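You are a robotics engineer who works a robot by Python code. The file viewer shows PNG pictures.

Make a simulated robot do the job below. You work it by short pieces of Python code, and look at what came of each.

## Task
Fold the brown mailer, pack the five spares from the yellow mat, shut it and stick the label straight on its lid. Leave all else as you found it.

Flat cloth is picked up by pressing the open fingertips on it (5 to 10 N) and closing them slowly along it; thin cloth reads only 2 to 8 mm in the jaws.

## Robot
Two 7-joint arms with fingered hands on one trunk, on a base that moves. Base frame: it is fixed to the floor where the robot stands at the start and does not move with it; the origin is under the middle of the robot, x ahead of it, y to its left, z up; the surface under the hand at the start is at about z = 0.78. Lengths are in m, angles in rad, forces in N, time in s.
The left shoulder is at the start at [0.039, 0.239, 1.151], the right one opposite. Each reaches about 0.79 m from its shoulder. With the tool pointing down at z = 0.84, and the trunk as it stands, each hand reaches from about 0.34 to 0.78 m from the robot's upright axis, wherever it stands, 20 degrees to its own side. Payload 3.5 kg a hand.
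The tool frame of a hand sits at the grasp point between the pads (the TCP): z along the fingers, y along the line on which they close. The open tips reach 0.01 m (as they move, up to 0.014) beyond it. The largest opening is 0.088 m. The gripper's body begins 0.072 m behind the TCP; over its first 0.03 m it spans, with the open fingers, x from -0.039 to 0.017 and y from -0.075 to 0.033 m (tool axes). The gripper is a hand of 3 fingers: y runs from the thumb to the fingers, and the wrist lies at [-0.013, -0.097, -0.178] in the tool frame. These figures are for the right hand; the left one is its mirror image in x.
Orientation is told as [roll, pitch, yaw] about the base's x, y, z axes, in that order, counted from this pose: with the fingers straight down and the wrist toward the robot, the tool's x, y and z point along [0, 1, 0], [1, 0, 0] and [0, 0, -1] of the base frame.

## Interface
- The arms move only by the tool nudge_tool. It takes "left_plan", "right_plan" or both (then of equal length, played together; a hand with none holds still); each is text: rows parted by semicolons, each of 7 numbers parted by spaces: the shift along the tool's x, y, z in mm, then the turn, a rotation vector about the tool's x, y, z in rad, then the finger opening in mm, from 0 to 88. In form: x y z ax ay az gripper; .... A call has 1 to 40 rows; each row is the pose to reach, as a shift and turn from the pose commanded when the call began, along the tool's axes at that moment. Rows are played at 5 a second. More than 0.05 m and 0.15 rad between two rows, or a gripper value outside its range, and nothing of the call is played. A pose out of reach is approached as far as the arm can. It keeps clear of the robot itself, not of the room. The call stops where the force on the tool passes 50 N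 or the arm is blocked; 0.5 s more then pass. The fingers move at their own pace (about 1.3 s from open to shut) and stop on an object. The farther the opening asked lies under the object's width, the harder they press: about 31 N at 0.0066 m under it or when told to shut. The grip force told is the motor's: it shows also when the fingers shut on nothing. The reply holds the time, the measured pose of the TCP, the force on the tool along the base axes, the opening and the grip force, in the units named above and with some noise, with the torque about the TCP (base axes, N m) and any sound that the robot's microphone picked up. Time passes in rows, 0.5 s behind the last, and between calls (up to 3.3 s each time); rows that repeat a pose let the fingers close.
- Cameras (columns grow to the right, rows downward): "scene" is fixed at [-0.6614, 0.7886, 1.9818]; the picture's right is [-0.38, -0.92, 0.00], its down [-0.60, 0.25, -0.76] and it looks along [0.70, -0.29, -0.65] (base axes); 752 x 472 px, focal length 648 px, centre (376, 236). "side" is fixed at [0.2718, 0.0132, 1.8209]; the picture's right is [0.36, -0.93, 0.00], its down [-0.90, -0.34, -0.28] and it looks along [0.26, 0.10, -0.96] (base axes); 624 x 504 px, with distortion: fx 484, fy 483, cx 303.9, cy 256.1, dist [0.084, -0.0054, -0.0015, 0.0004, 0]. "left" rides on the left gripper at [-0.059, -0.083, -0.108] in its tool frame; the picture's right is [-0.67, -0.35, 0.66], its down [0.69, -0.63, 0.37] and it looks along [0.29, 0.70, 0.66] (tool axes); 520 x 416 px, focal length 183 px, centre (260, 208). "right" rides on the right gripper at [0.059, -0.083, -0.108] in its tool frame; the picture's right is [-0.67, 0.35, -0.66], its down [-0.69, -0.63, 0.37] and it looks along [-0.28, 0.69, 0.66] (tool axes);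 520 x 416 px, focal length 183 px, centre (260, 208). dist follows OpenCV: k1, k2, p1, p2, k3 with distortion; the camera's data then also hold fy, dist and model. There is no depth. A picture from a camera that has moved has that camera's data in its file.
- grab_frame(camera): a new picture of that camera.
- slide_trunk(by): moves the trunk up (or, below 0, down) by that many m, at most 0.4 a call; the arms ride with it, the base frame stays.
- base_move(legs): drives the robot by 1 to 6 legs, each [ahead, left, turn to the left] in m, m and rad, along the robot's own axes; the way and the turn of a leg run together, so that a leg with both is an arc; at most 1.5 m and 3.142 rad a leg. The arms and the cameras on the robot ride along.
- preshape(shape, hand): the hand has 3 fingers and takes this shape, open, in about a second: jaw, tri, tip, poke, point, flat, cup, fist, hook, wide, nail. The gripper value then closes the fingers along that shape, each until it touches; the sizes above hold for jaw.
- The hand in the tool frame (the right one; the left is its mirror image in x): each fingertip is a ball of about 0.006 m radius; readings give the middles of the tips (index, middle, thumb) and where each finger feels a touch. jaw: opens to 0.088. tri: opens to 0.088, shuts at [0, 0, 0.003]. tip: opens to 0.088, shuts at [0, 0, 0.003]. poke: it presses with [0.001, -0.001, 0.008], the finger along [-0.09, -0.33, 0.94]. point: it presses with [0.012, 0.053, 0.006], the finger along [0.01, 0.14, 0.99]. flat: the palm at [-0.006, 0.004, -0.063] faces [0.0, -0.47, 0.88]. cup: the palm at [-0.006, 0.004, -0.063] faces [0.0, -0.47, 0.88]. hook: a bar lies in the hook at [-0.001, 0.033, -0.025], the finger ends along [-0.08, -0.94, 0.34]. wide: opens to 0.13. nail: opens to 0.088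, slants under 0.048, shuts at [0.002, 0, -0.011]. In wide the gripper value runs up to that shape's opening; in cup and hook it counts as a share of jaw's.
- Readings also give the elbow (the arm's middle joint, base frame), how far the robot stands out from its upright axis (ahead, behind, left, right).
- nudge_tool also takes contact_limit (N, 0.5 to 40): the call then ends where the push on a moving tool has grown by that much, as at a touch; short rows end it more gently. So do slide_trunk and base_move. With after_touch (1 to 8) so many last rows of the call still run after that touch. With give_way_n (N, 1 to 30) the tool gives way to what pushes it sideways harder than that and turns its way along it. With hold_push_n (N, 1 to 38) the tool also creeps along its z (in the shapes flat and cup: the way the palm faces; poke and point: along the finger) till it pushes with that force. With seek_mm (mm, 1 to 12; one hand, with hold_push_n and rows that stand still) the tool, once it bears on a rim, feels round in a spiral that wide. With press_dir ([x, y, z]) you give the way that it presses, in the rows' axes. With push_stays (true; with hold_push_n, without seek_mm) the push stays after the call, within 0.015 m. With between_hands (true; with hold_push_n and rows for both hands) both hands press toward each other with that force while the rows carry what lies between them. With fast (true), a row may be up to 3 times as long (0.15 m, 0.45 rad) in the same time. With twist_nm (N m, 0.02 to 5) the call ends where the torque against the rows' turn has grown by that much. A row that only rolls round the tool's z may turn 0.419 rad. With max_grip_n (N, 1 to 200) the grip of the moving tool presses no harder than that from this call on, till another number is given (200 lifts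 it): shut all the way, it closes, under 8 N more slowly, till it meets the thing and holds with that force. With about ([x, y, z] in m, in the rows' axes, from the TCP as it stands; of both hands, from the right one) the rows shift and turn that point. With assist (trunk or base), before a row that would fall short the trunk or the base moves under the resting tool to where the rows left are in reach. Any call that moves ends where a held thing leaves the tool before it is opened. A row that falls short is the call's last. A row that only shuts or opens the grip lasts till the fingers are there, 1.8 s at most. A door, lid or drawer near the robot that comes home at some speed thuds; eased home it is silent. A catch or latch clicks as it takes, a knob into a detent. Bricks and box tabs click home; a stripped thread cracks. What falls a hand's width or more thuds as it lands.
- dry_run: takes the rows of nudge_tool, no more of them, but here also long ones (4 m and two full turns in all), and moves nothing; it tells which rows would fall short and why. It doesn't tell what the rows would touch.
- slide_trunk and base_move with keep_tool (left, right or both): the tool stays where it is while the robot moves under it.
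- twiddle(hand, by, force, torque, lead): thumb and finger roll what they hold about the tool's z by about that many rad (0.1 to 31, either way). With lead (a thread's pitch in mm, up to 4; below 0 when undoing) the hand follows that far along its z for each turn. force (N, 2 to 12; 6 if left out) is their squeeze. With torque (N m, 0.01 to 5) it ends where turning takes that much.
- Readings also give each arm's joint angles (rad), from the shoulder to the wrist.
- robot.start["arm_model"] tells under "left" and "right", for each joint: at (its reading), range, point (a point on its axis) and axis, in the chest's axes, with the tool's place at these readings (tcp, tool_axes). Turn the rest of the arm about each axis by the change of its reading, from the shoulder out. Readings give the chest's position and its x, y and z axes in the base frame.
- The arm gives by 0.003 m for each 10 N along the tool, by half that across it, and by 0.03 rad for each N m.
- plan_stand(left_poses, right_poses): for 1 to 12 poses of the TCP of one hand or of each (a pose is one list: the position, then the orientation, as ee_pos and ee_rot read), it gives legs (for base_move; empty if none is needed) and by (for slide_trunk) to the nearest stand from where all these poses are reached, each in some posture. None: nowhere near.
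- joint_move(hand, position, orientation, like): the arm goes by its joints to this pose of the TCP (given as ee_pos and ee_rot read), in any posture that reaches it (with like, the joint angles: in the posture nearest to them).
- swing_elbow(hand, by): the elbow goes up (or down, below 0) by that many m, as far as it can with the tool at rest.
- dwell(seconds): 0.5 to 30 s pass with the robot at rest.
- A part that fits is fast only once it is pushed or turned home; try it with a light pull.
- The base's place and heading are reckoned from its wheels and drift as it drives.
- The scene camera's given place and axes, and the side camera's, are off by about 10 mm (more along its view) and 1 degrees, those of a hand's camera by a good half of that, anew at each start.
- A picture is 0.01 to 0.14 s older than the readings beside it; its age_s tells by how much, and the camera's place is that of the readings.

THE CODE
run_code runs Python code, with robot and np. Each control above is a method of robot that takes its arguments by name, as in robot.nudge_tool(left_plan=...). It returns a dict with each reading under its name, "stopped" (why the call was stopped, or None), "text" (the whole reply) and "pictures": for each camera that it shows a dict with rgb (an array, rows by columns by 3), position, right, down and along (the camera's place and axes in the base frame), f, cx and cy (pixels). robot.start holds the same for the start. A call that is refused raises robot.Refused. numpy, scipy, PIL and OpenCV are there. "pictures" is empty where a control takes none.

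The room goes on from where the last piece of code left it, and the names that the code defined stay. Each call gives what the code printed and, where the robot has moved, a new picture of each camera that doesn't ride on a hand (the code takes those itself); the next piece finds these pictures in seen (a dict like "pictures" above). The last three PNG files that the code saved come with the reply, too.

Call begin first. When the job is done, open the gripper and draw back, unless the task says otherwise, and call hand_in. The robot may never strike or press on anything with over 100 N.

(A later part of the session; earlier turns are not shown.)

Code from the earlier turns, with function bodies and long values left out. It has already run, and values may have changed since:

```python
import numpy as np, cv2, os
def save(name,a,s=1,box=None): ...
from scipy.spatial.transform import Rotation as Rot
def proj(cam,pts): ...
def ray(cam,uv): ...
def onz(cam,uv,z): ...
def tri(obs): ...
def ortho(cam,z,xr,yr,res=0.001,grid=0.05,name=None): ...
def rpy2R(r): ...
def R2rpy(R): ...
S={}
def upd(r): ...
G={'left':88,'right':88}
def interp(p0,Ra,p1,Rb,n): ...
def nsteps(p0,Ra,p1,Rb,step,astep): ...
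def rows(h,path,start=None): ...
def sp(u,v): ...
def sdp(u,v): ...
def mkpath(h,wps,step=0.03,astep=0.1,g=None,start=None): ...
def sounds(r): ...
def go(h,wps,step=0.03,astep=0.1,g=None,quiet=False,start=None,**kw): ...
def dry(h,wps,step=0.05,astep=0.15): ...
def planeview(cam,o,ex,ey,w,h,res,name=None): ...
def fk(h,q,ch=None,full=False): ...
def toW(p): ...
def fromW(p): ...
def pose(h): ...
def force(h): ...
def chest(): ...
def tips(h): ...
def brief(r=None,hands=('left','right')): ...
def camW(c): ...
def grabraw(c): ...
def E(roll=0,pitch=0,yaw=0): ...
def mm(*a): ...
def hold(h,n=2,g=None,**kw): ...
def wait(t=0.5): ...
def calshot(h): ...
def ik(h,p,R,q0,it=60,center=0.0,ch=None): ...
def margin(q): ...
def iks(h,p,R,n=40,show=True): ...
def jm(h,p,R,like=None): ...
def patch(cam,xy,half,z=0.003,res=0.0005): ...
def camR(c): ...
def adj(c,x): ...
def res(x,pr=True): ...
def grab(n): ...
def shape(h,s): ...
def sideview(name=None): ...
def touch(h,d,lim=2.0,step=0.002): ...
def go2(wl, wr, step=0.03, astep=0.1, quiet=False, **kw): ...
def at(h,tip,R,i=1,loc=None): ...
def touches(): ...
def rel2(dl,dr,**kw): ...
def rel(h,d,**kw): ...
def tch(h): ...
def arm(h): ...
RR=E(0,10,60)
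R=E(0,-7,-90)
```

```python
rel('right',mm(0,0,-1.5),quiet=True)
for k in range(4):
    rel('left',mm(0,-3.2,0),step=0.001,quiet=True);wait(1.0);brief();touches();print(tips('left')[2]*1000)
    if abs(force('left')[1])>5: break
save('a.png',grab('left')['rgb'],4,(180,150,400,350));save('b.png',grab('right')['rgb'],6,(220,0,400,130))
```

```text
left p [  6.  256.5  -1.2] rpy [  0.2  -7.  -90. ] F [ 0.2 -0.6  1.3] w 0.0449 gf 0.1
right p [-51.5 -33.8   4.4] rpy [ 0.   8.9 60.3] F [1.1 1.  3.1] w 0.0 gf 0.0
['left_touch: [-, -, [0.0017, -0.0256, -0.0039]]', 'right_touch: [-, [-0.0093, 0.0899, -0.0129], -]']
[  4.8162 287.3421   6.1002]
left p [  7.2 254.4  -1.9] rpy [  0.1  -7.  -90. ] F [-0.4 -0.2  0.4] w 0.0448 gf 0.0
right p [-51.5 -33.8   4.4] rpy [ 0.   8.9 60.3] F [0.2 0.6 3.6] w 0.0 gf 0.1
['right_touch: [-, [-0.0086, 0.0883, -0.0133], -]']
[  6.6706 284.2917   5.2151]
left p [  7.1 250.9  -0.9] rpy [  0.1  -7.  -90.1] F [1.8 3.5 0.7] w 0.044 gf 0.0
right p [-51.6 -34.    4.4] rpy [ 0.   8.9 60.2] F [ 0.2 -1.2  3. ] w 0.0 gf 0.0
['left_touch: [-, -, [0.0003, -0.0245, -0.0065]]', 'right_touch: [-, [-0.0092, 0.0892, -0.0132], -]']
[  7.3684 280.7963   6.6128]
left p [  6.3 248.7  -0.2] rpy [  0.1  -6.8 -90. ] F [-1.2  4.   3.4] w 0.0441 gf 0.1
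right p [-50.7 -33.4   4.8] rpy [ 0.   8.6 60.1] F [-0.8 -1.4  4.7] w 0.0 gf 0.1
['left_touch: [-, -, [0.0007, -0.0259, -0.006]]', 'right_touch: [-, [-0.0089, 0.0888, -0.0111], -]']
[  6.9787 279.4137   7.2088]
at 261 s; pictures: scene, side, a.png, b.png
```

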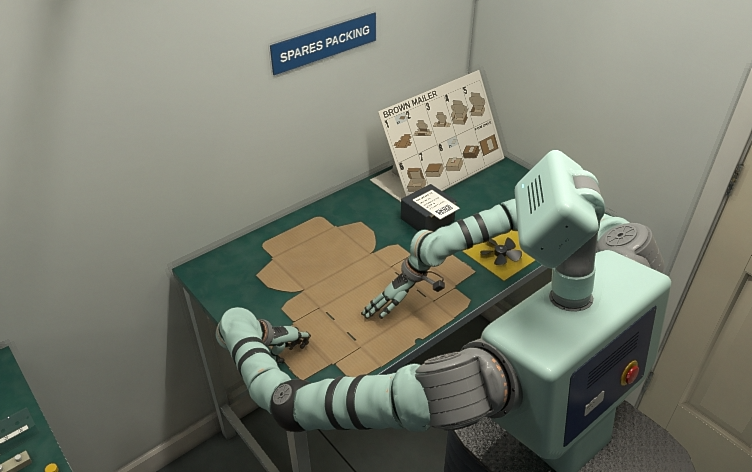

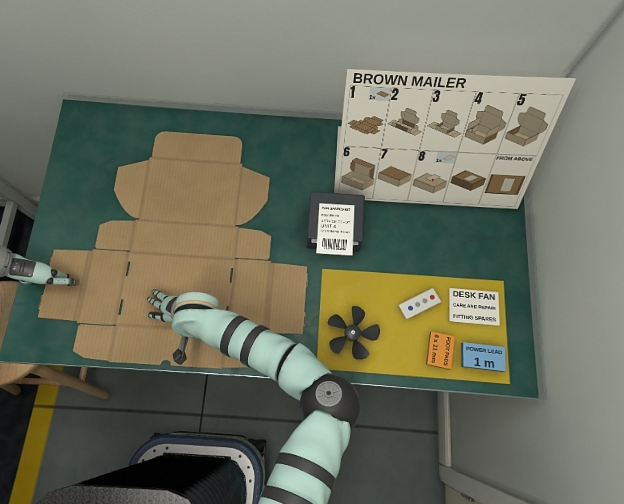

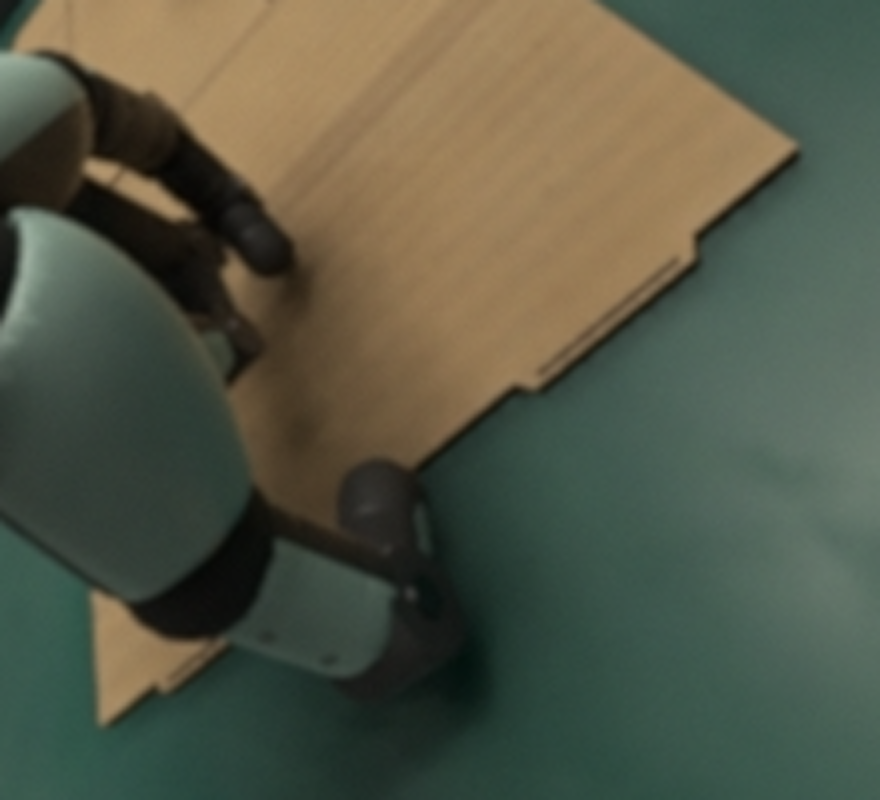

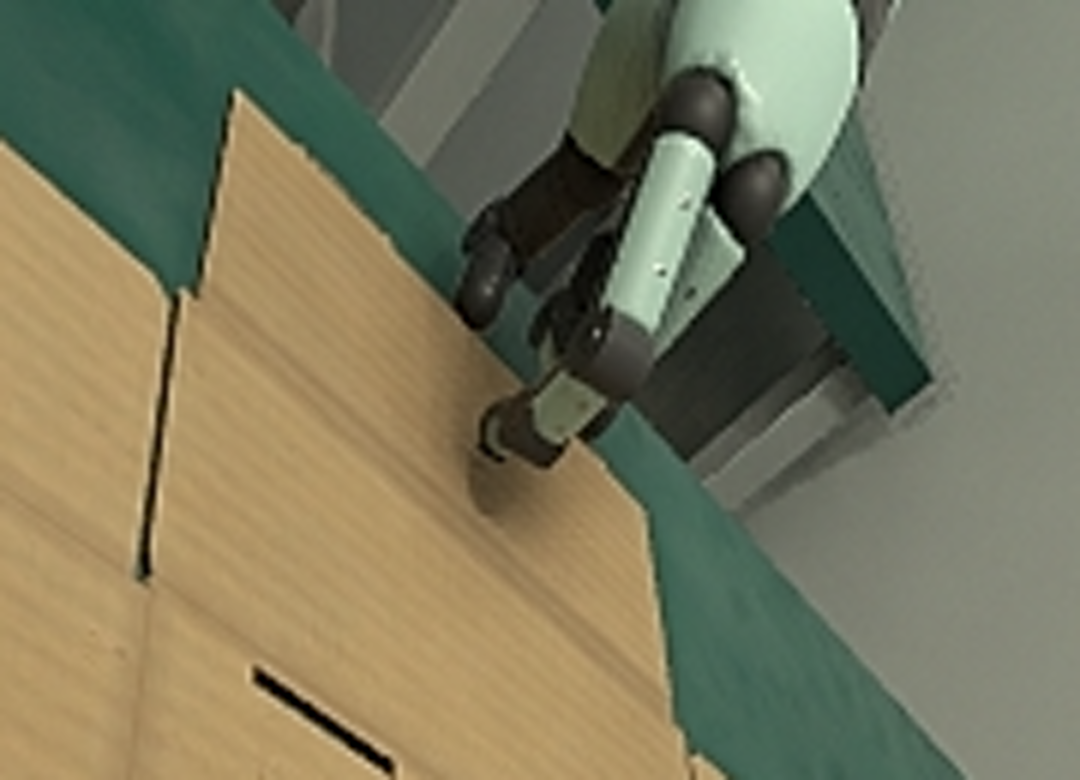

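```python
t=tips('left')[2]
go('left',[at('left',t+mm(0,-0.5,4),E(0,-8,-90),2),at('left',t+mm(0,-2,12),E(0,-14,-90),2)],step=0.001,astep=0.02,quiet=True);wait(1.0);brief();touches();print(tips('left')[2]*1000)
save('a.png',grab('left')['rgb'],4,(180,150,400,350));save('b.png',grab('right')['rgb'],6,(220,0,400,130))
```

```text
left p [  5.9 245.2  15.3] rpy [  0.1 -14.  -89.8] F [-0.2  0.3 -0.3] w 0.0457 gf 0.1
right p [-50.9 -33.1   3.7] rpy [ 0.1  8.9 60. ] F [ 0.4 -1.3  3. ] w 0.0 gf 0.0
['left_touch: [-, -, [0.0025, -0.027, -0.0049]]', 'right_touch: [-, [-0.0086, 0.0901, -0.0135], -]']
[  5.8237 277.3945  18.5087]
at 266 s; pictures: scene, side, a.png, b.png
```

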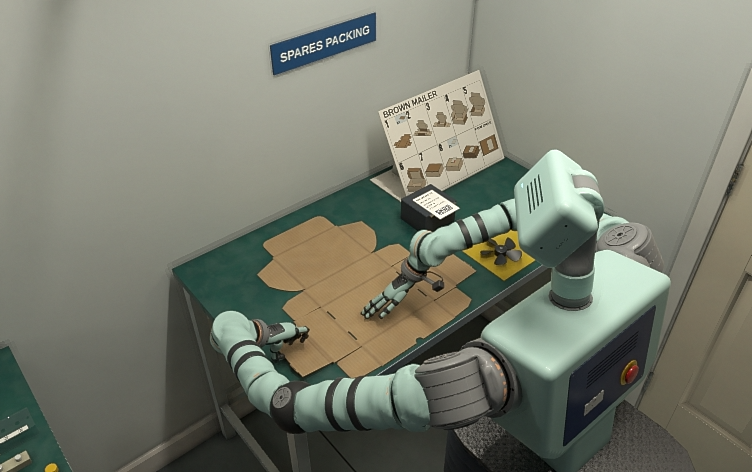

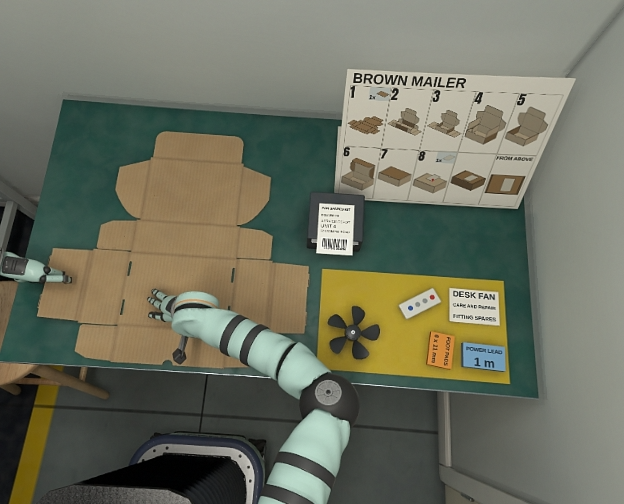

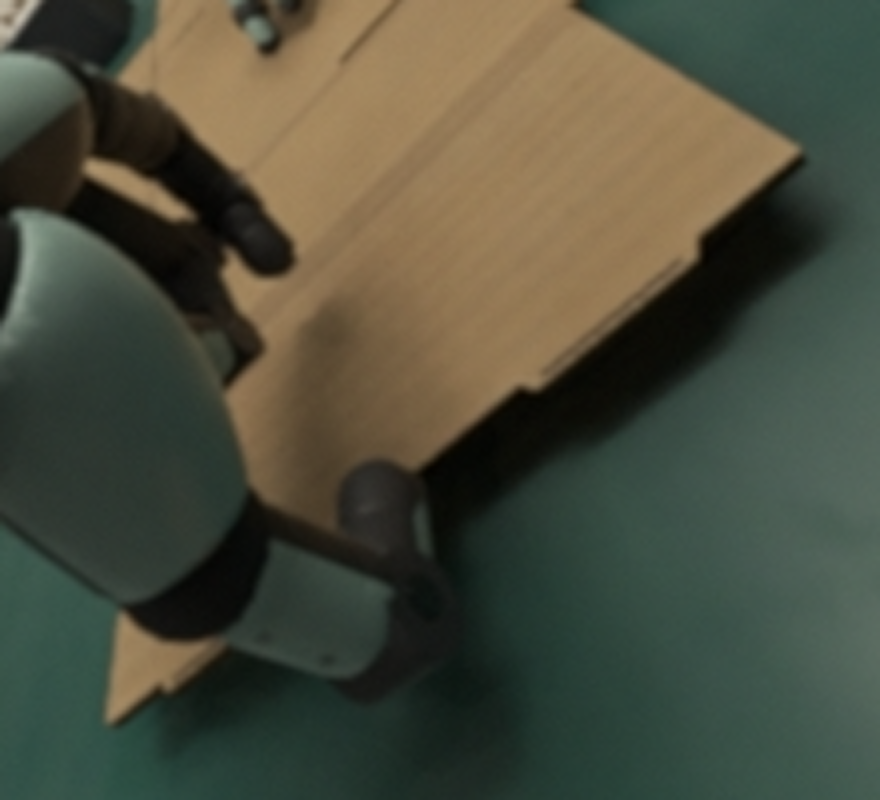

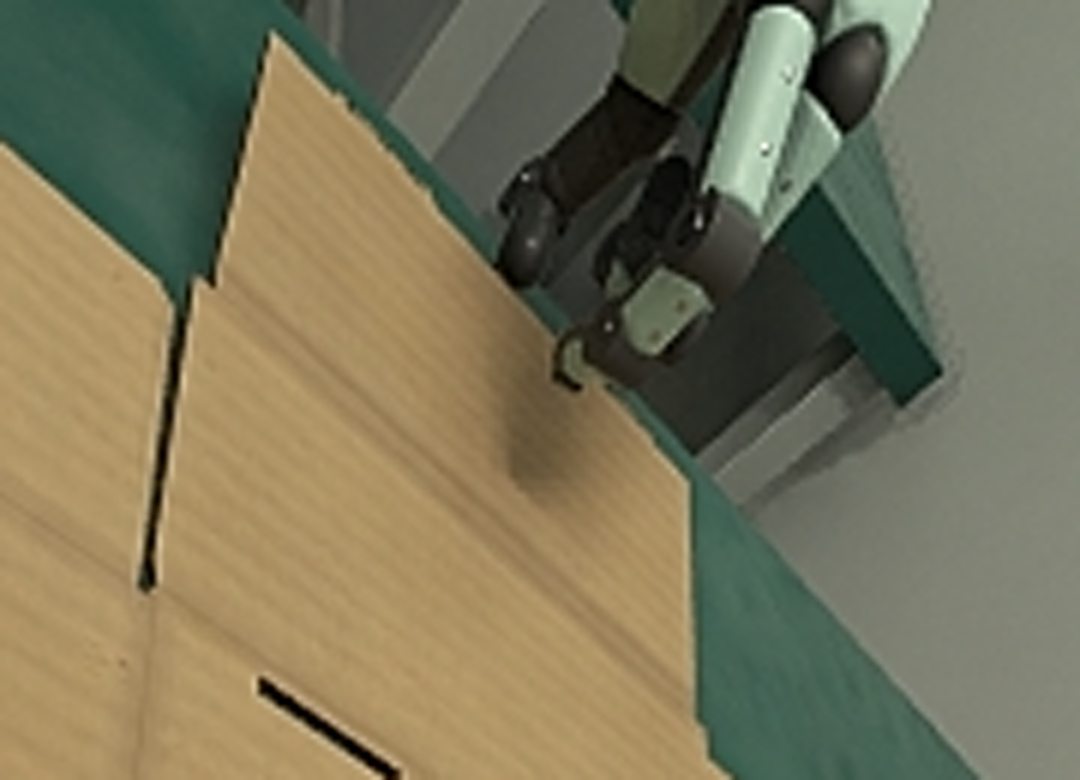

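```python
def mir(poly,sx=1,sy=1): return [(a*sx,b*sy) for a,b in poly]
PAN={}
def addp(n,par,hp,ax,poly): PAN[n]=dict(par=par,hp=np.array([*hp,0])/1000 if hp else None,ax=np.array(ax,float) if ax else None,poly=np.c_[np.array(poly,float),np.zeros(len(poly))]/1000)
addp('base',None,None,None,[(-81.5,-121),(81.5,-121),(81.5,121),(-81.5,121)])
addp('F','base',(-81.5,0),(0,1,0),[(-81.5,-118),(-81.5,118),(-160,118),(-160,10),(-150,0),(-160,-10),(-160,-118)])
addp('B','base',(81.5,0),(0,-1,0),[(81.5,-118),(81.5,118),(160.5,118),(160.5,-118)])
addp('lid','B',(160.5,0),(0,-1,0),[(160.5,-110),(160.5,110),(319.5,110),(319.5,-110)])
addp('tuck','lid',(319.5,0),(0,-1,0),[(319.5,-105),(319.5,105),(375,105),(387,99),(391.5,86),(391.5,-86),(387,-99),(375,-105)])
ear=[(84.5,118),(84.5,193),(88,196),(142,196),(154.5,171),(158,118)]
for n,s in(('L',1),('R',-1)):
    addp('eF'+n,'F',(0,118*s),(s,0,0),mir(ear,-1,s));addp('eB'+n,'B',(0,118*s),(s,0,0),mir(ear,1,s))
    addp('w'+n,'lid',(0,110*s),(s,0,0),mir([(162.5,110),(174,135),(198,159),(232,180),(290,180),(314,110)],1,s))
    addp('o'+n,'base',(0,121*s),(s,0,0),mir([(-83,121),(83,121),(83,200),(-83,200)],1,s))
    addp('s'+n,'o'+n,(0,200*s),(s,0,0),mir([(-79,200),(79,200),(79,207),(-79,207)],1,s))
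    addp('i'+n,'s'+n,(0,207*s),(s,0,0),mir([(-79,207),(79,207),(76.5,282.5),(58,282.5),(57,285.5),(29,285.5),(28,282.5),(-28,282.5),(-29,285.5),(-57,285.5),(-58,282.5),(-76.5,282.5)],1,s))
BX={n:0.0 for n in PAN if n!='base'};BX.update(x=7.5,y=-8.5,yaw=-0.3,z=1.5,rx=0.0,ry=0.0)
def frames(b=None):
    b=b or BX;Fr={'base':(Rot.from_euler('xyz',[b['rx'],b['ry'],b['yaw']],degrees=True).as_matrix(),mm(b['x'],b['y'],b['z']))}
    for n,P_ in PAN.items():
        if n=='base': continue
        R,t=Fr[P_['par']];Ri=Rot.from_rotvec(P_['ax']*np.radians(b[n])).as_matrix()
        Fr[n]=(R@Ri,t+R@(P_['hp']-Ri@P_['hp']))
    return Fr
def pp(n,x,y,z=0,b=None):
    R,t=frames(b)[n];return t+R@mm(x,y,z)
def overlay(cam,s=2,b=None,only=None,col=(255,0,255),box=None,draw=True):
    im=cv2.resize(cam['rgb'],None,fx=s,fy=s,interpolation=cv2.INTER_CUBIC);Fr=frames(b)
    if draw:
      for n,P_ in PAN.items():
        if only and n not in only: continue
        R,t=Fr[n];W=P_['poly']@R.T+t
        for a,c_ in zip(W,np.roll(W,-1,0)):
            uv=proj(cam,np.linspace(a,c_,8))
            for u1,u2 in zip(uv[:-1],uv[1:]):
                if np.abs(np.r_[u1,u2]).max()<3000: cv2.line(im,tuple(np.round((u1+0.5)*s-0.5).astype(int)),tuple(np.round((u2+0.5)*s-0.5).astype(int)),col,1,cv2.LINE_AA)
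    if box: im=im[box[1]*s:box[3]*s,box[0]*s:box[2]*s]
    return im
def rotabout(p,c,ax,deg): return c+Rot.from_rotvec(np.array(ax,float)*np.radians(deg)).apply(p-c)
t=tips('left')[2];hc=mm(7,112.5,1.5)
go('left',[at('left',rotabout(t,hc,(1,0,0),a)+mm(0,-a*0.06,0),E(0,-14+a*0.55,-90),2) for a in (4,8,12,16,20,24)],step=0.005,astep=0.03,quiet=True);wait(1.0);brief();touches();print(tips('left')[2]*1000)
BX['oL']=28
CR=grab('right');save('a.png',overlay(CR));save('b.png',overlay(grab('side'),3,box=(0,110,330,400)))
```

```text
left p [  6.1 223.3  74.7] rpy [ -0.2  -1.1 -90.4] F [-0.2  0.2 -0.1] w 0.0448 gf 0.1
right p [-51.  -33.1   3.9] rpy [ 0.1  8.8 60. ] F [-0.  -0.7  3. ] w 0.0 gf 0.1
['right_touch: [-, [-0.0089, 0.0895, -0.0135], -]']
[  6.5189 252.0897  85.1252]
at 271 s; pictures: scene, side, a.png, b.png
```

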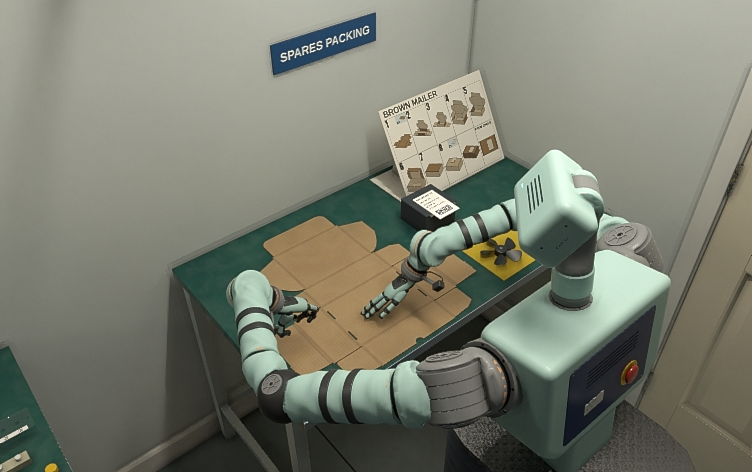

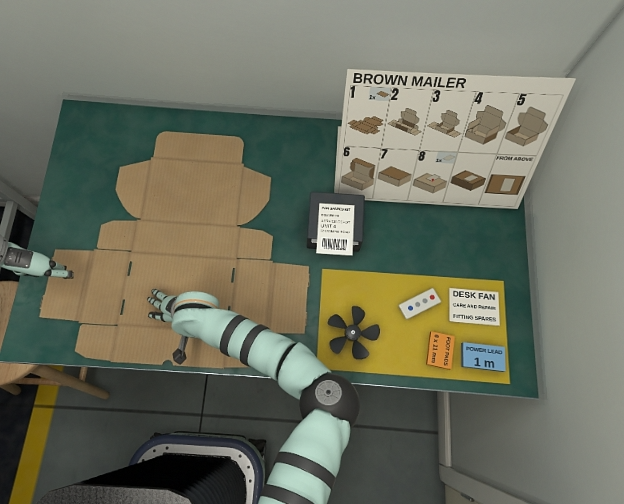

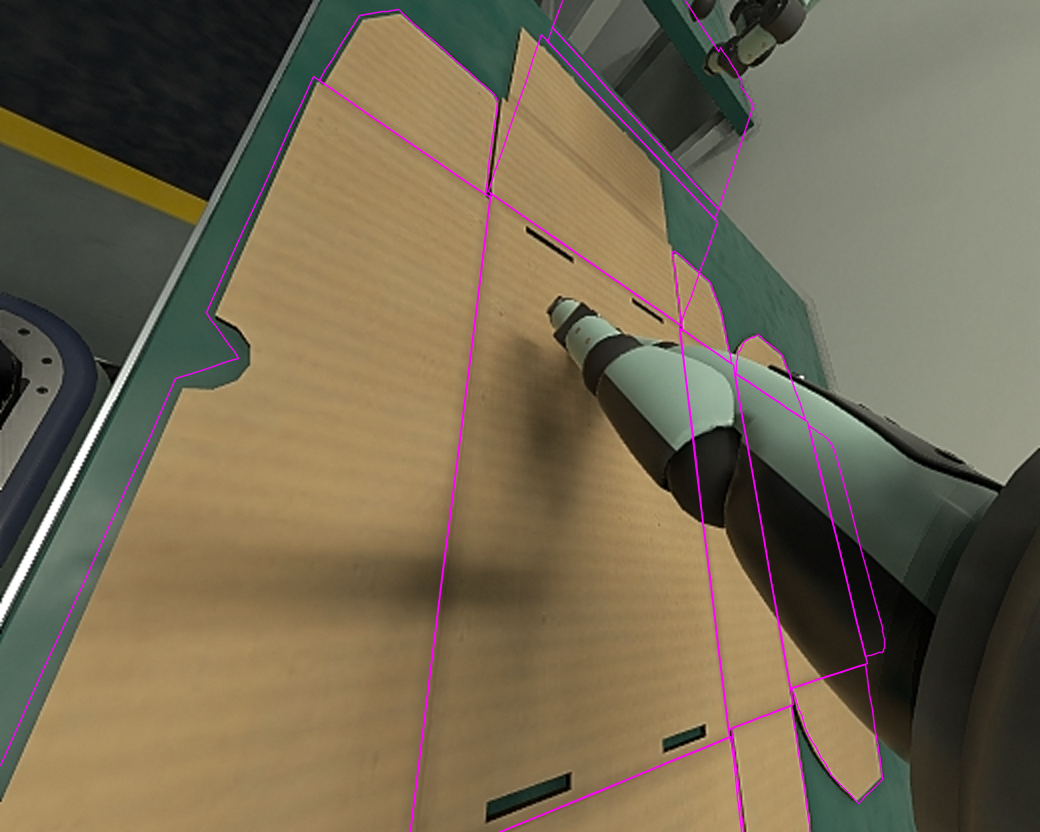

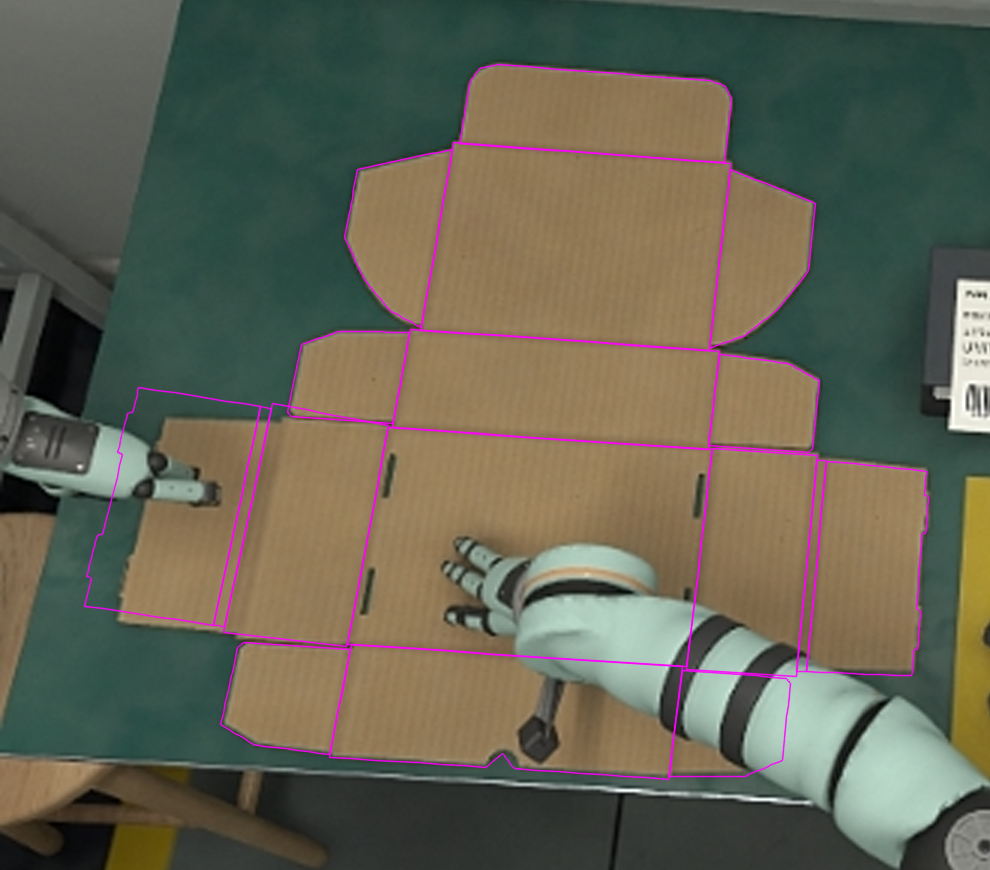

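```python
PAN['F']['poly'][2:,0]+=0.001
def safe(h,wps,**kw):
    r=go(h,wps,**kw)
    if r['stopped']: raise RuntimeError(r['stopped'])
    return r
rel('right',mm(0,0,60),quiet=True)
go2([(mm(0,200,130),E(0,0,-70))],[(mm(-130,-90,110),E(0,0,10))],quiet=True)
shape('left','poke');shape('right','nail');hold('right',6,45)
def press(h,xy,R,i=0,f=5,ztop=3,above=50):
    safe(h,[at(h,mm(*xy,ztop+above),R,i),at(h,mm(*xy,ztop+14),R,i)],quiet=True);wait(0.5)
    r=touch(h,mm(0,0,-14),2,0.001)
    for k in range(6):
        wait(0.6);fz=force(h)[2]
        if fz>f*0.8: break
        rel(h,mm(0,0,-min(1.5,max(0.5,(f-fz)*0.35))),quiet=True)
    print(h,'presses',np.round(force(h),1),np.round(tips(h)[i]*1000,1))
def sounds(r):
    for l in r['text'].split('\n'):
        k=l.split(':')[0]
        if 'changed by as much as was asked' in l: continue
        if not any(k.startswith(a) for a in('time_s','left_','right_','trunk travel','robot x','stands out','chest','right joints allow','left joints allow')): print('   >>',l)
press('left',(-10,45),E(0,0,-75),f=7)
R=E(0,-8,0)
safe('right',[at('right',mm(-159,-55,50),R,2),at('right',mm(-159,-55,16),R,2)],quiet=True);wait(0.6)
print(tips('right')*1000)
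r=touch('right',mm(0,0,-12),1.5,0.001);wait(0.6);brief();touches();print(tips('right')*1000);arm('right')
save('a.png',overlay(grab('right')))
```

```text
left presses [1.1 1.1 6.7] [-10.7  43.3   9.1]
[[-100.2176  -55.0982   22.4978]
 [-135.9891  -63.5387   47.1069]
 [-157.8565  -55.9808   15.1441]]
left p [-8.2 44.3 13.4] rpy [  0.    0.2 -74.9] F [0.  0.7 3.6] w 0.0 gf 0.0
right p [-128.2  -54.6    0.2] rpy [-0.2 -7.9 -0.1] F [0.4 0.1 1.8] w 0.0456 gf 0.0
['left_touch: [[-0.0038, 0.0063, 0.0093], -, -]', 'right_touch: [-, -, [-0.0032, -0.0258, -0.0028]]']
[[-101.0809  -54.2043   14.9707]
 [-136.8277  -62.6449   39.6156]
 [-158.7271  -55.0869    7.6746]]
right q [1.093, 0.654, -1.525, 2.065, 0.761, -1.868, 2.389] elbow [-238. -347.  233.] wrist [-252.  -69.  165.]
at 293 s; pictures: scene, side, a.png
```

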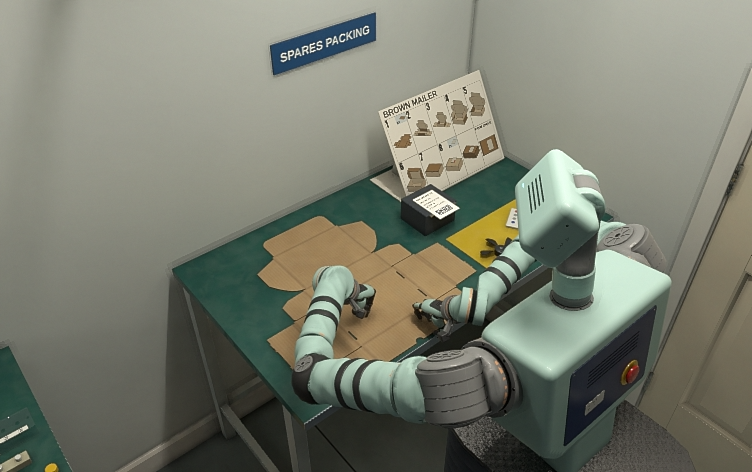

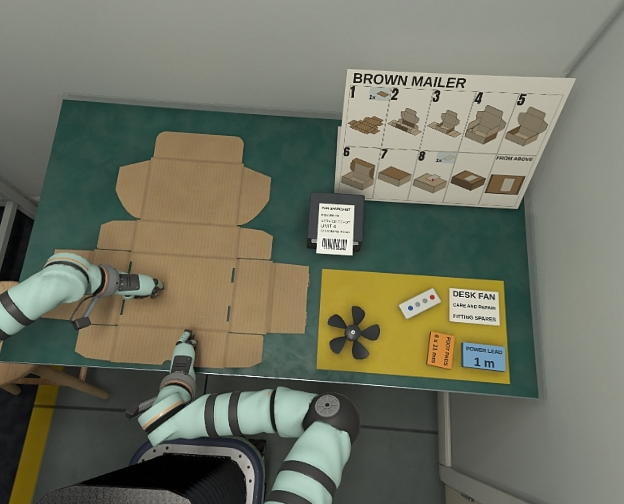

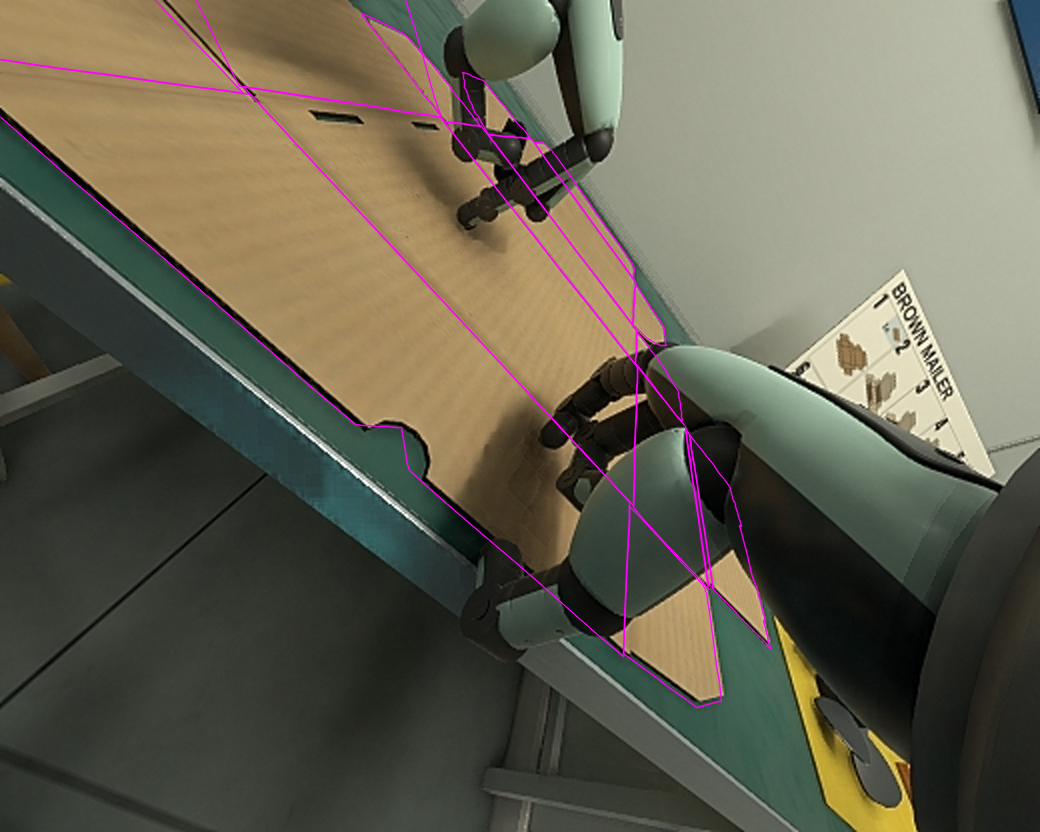

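```python
BX['oL']=0
def stay(h,f=7,n=5,d=None):
    kw={}
    if d is not None: kw['press_dir']=[float(x) for x in pose(h)[1].T@np.array(d,float)]
    r=hold(h,n,hold_push_n=f,push_stays=True,**kw);return r
stay('left',7,d=(0,0,-1));brief()
rel('right',mm(0,0,-0.5),quiet=True)
for k in range(4):
    rel('right',mm(2.2,0,0),step=0.001,quiet=True);wait(0.8);brief();touches();print(tips('right')[2]*1000)
    if abs(force('right')[0])>2.5: break
t=tips('right')[2]
go('right',[at('right',t+mm(0.7,0,4),E(0,-11,0),2),at('right',t+mm(3,0,12),E(0,-22,0),2)],step=0.001,astep=0.02,quiet=True);wait(0.8);brief();touches();print(tips('right')[2]*1000)
BX['F']=9
save('a.png',overlay(grab('right'),only=['F','base']));save('b.png',overlay(grab('left'),only=['F','base']))
```

```text
left p [-8.3 45.6  8.7] rpy [ -0.1   0.2 -74.9] F [-0.6  1.1  0.5] w 0.0 gf 0.1
right p [-128.1  -54.5    0.2] rpy [-0.2 -7.9 -0.1] F [ 0.3 -0.8  1.7] w 0.0452 gf 0.0
left p [-7.6 44.6 11.8] rpy [  0.    0.1 -74.9] F [-1.6  2.7  6.5] w 0.0 gf 0.0
right p [-126.   -54.6   -1.3] rpy [-0.2 -8.  -0.1] F [-0.2 -0.2  0.7] w 0.0443 gf 0.1
['left_touch: [[-0.0041, 0.0042, 0.0086], -, -]', 'right_touch: [-, -, [-0.002, -0.0248, -0.0048]]']
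[-156.6293  -54.5458    5.1927]
left p [-7.4 44.6 11.9] rpy [  0.    0.1 -74.9] F [-1.1  1.8  6.3] w 0.0 gf 0.1
right p [-124.8  -53.8   -0.3] rpy [-0.2 -7.9 -0.1] F [-1.7  0.2 -0.1] w 0.0444 gf 0.0
['left_touch: [[-0.0036, 0.0048, 0.0093], -, -]', 'right_touch: [-, -, [-0.0005, -0.0254, -0.007]]']
[-154.9655  -54.1519    7.2294]
left p [-7.1 45.5 12.2] rpy [  0.1   0.  -74.9] F [1.7 0.9 8.3] w 0.0 gf 0.0
right p [-124.2  -55.5    0.1] rpy [-0.1 -7.9 -0.2] F [-5.6  0.1  3.8] w 0.0444 gf 0.2
['left_touch: [[-0.0034, 0.0049, 0.0101], -, -]', 'right_touch: [-, -, [-0.001, -0.0263, -0.0062]]']
[-154.134   -54.187     7.0462]
left p [-7.8 44.3  7.8] rpy [  0.1   0.2 -74.9] F [-0.2 -0.4  6.5] w 0.0 gf 0.0
right p [-117.4  -55.9   18.4] rpy [  0.1 -21.9   0.2] F [ 0.2  0.  -0.1] w 0.0448 gf 0.0
['left_touch: [[-0.0062, -0.0071, 0.0052], -, -]']
[-148.9661  -55.9816   17.7958]
at 306 s; pictures: scene, side, a.png, b.png
```

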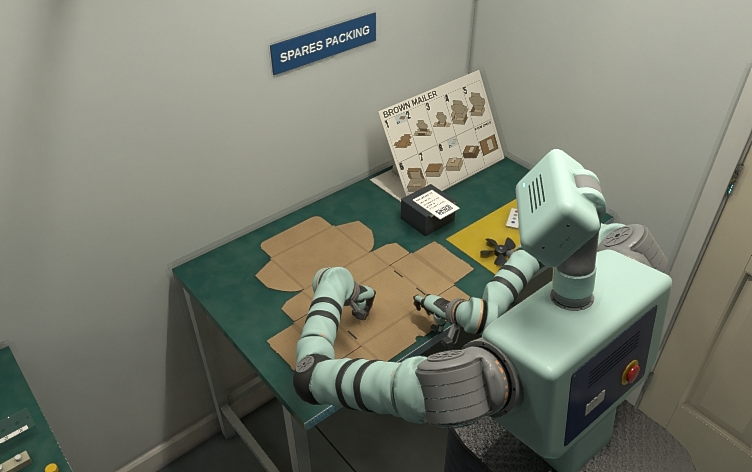

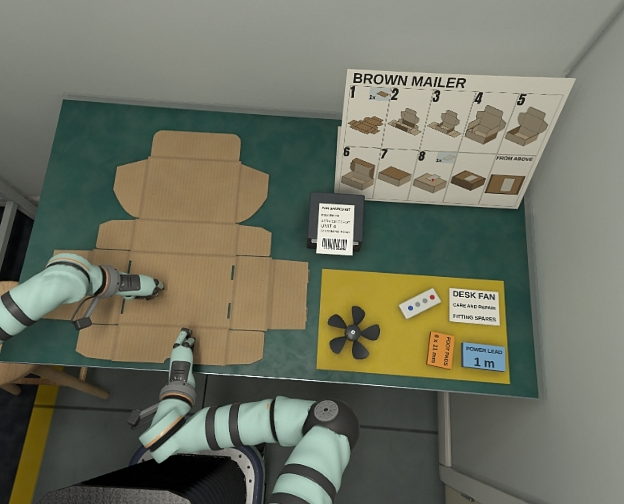

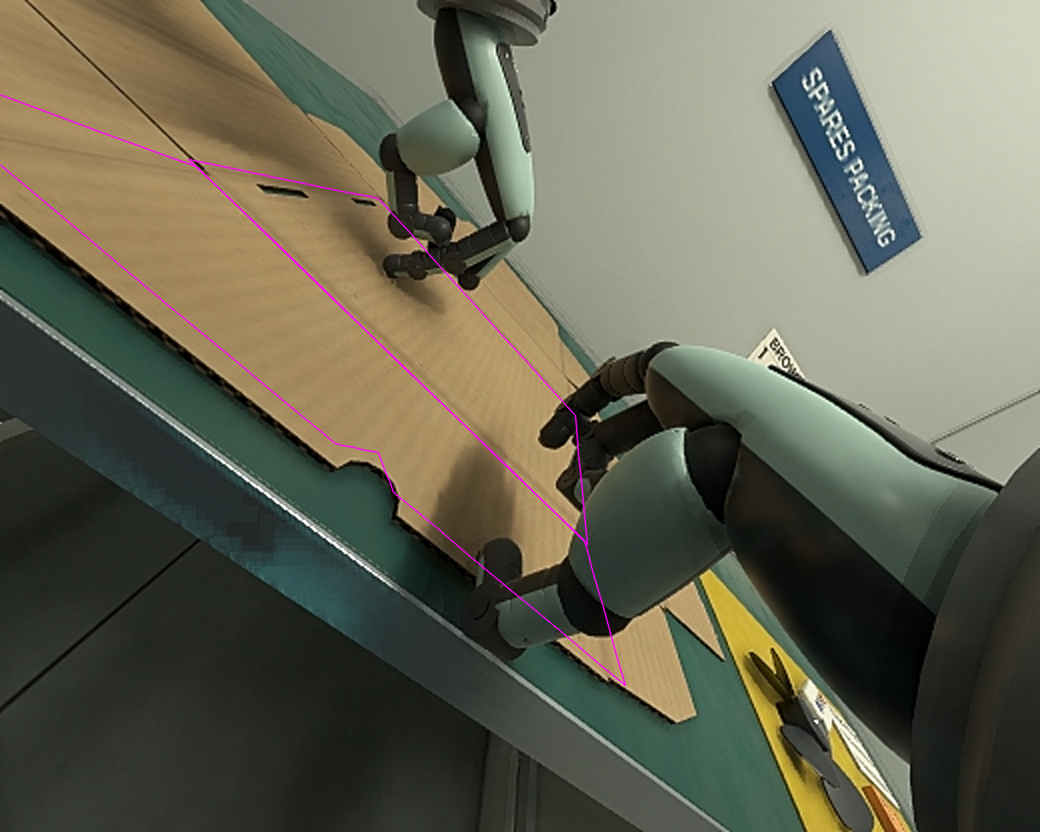

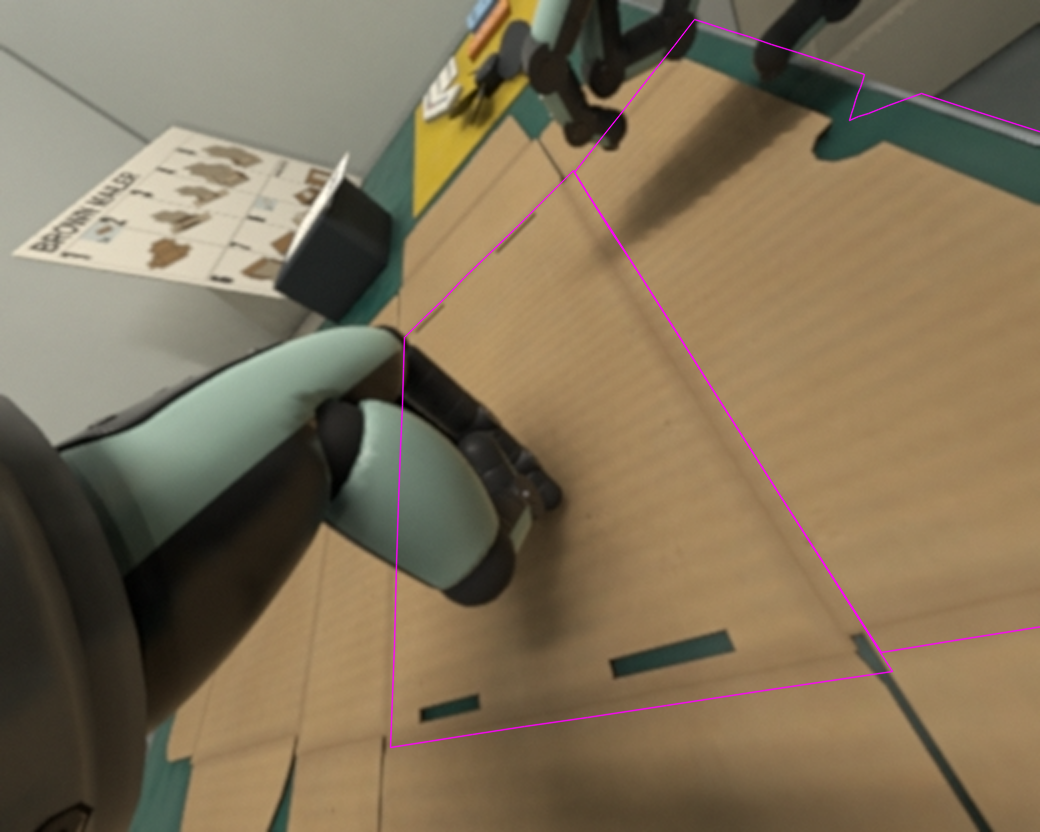

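```python
BX['F']=0
go2([(pose('left')[0]+mm(0,0,70),None)],[(pose('right')[0]+mm(0,0,70),None)],quiet=True)
go2([(mm(0,230,110),E(0,0,0))],[(mm(-60,-215,120),E(0,0,0))],quiet=True)
shape('left','flat');shape('right','flat');wait(0.5)
print(S['left_fingertips'],S['right_fingertips'])
sd=grab('side');ortho(sd,0.003,(-0.22,0.42),(-0.42,0.32),0.0007,name='a.png');
save('b.png',overlay(sd,3,box=(0,110,400,400)))
```

```text
[[-0.0095, 0.0777, -0.0177], [0.0093, 0.089, -0.0168], [-0.0345, 0.0479, -0.0404]] [[0.0098, 0.0807, -0.0207], [-0.0087, 0.0893, -0.0156], [0.0328, 0.0474, -0.0395]]
at 313 s; pictures: scene, side, a.png, b.png
```

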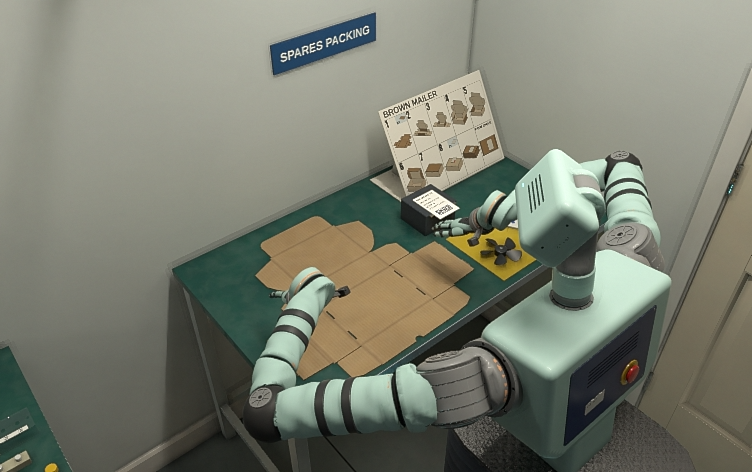

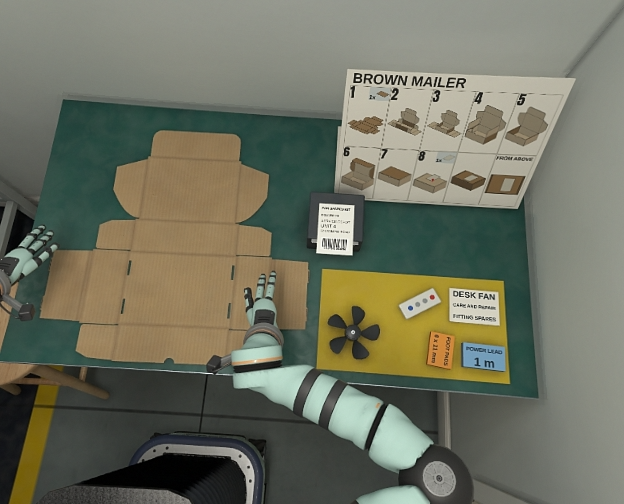

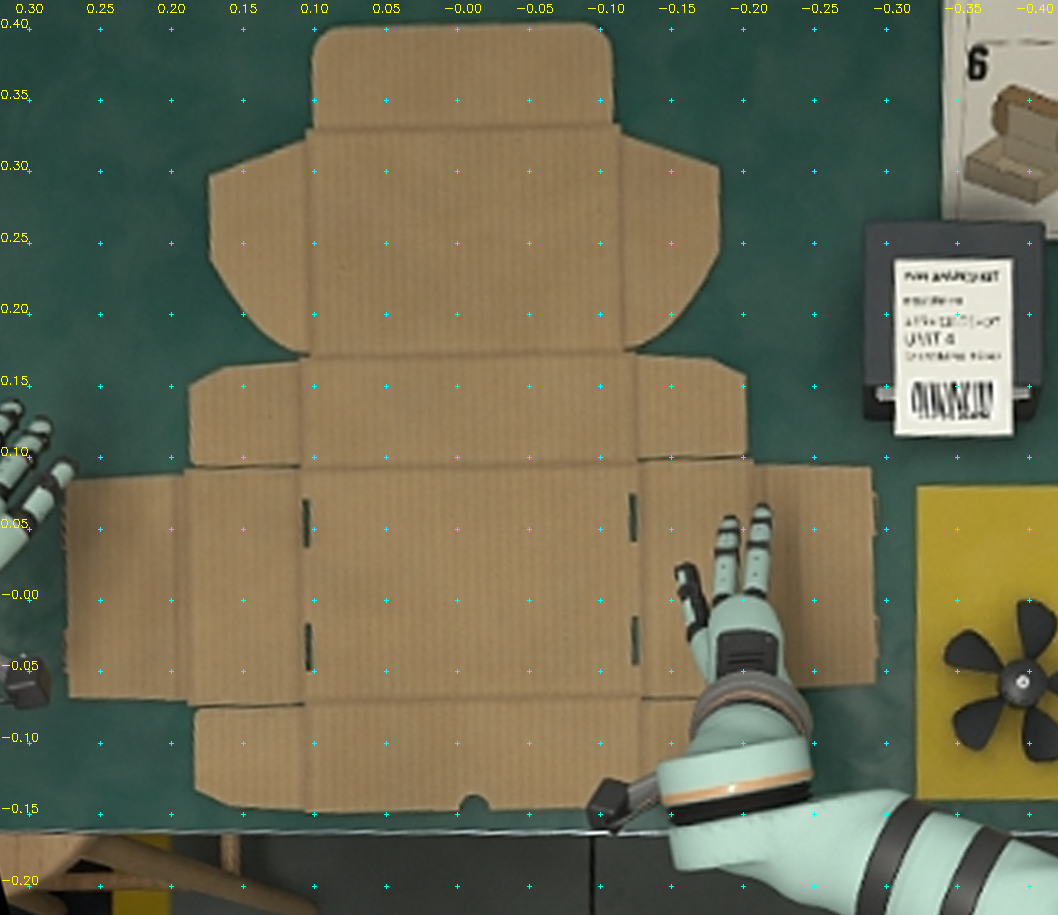

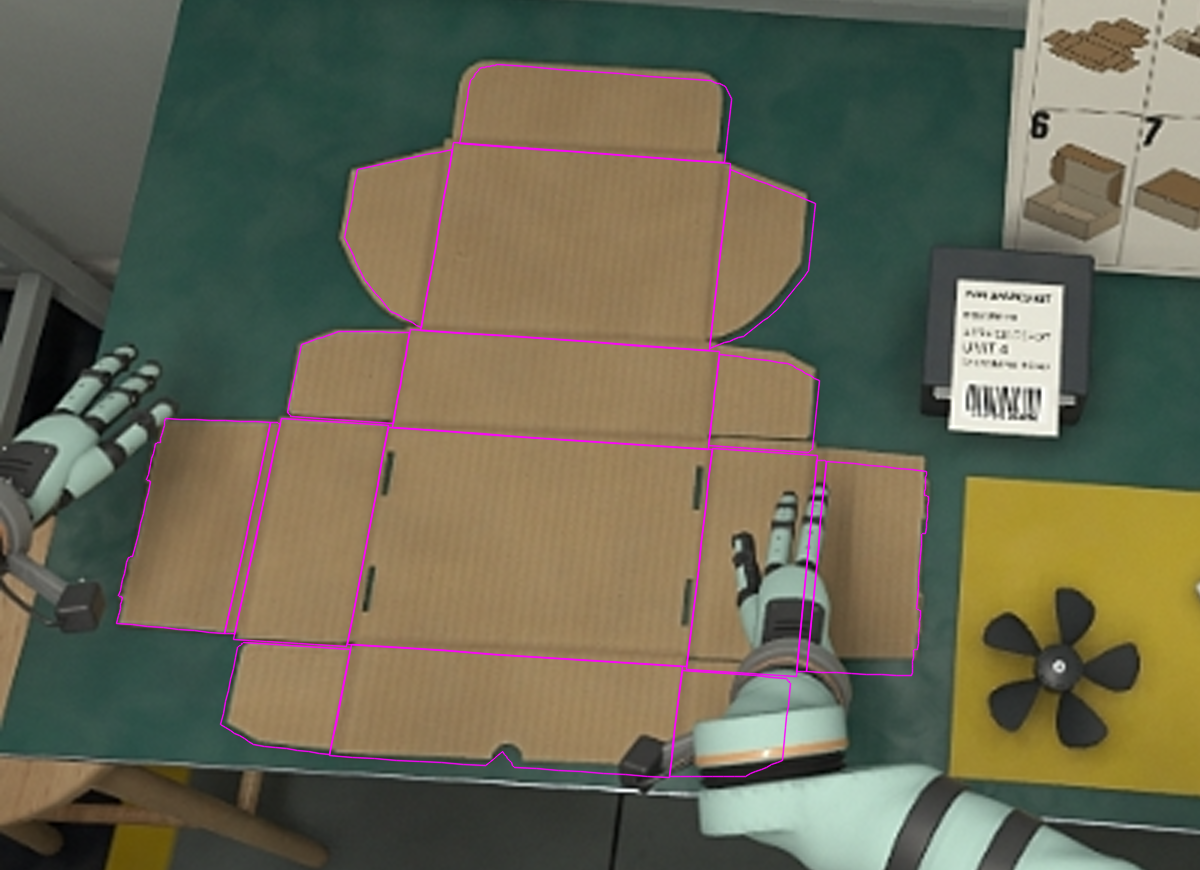

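```python
RL=E(0,22,-10);RR=E(0,22,10)
go2([at('left',mm(101,238,50),RL),at('left',mm(101,238,14),RL)],[at('right',mm(108,-250,50),RR),at('right',mm(108,-250,14),RR)],quiet=True);wait(0.6)
for h in G:
    touch(h,mm(0,0,-14),1.5,0.001);wait(0.5);print(h,np.round(tips(h)*1000,1).tolist(),force(h))
touches()
zl=tips('left')[1][2];zr=tips('right')[1][2]
go2([at('left',mm(42.5,238,zl*1000),RL)],[at('right',mm(42.5,-250,zr*1000),RR)],step=0.004);wait(0.6);print(tips('left')[1],tips('right')[1]);touches()
rel2(mm(8,0,60),mm(8,0,60),quiet=True)
sd=grab('side');ortho(sd,0.003,(-0.22,0.42),(-0.42,0.32),0.0007,name='a.png');
```

```text
left [[87.1, 222.0, 10.3], [100.2, 238.1, 4.6], [63.8, 200.8, 42.5]] [-0.9605 -0.7533  2.    ]
right [[100.7, -232.6, 11.2], [109.9, -250.3, 4.5], [73.3, -213.1, 41.6]] [-0.1163 -0.3827  1.5   ]
['left_touch: [-, [0.0078, 0.0907, -0.0122], -]', 'right_touch: [-, [-0.0093, 0.0915, -0.0118], -]']
left p [-46.8 244.2  23.5] rpy [ -0.1  21.4 -10.2] F [ 2.7 -0.5  3.3] w 0.0 gf 0.1
right p [ -45.  -256.6   22.9] rpy [ 0.1 21.8 10. ] F [2.9 0.3 4.1] w 0.0804 gf 0.2
[0.0433 0.2373 0.0064] [ 0.0448 -0.2508  0.0057]
['left_touch: [-, [0.0091, 0.0908, -0.0143], -]', 'right_touch: [-, [-0.0093, 0.0922, -0.0134], -]']
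at 328 s; pictures: scene, side, a.png
```

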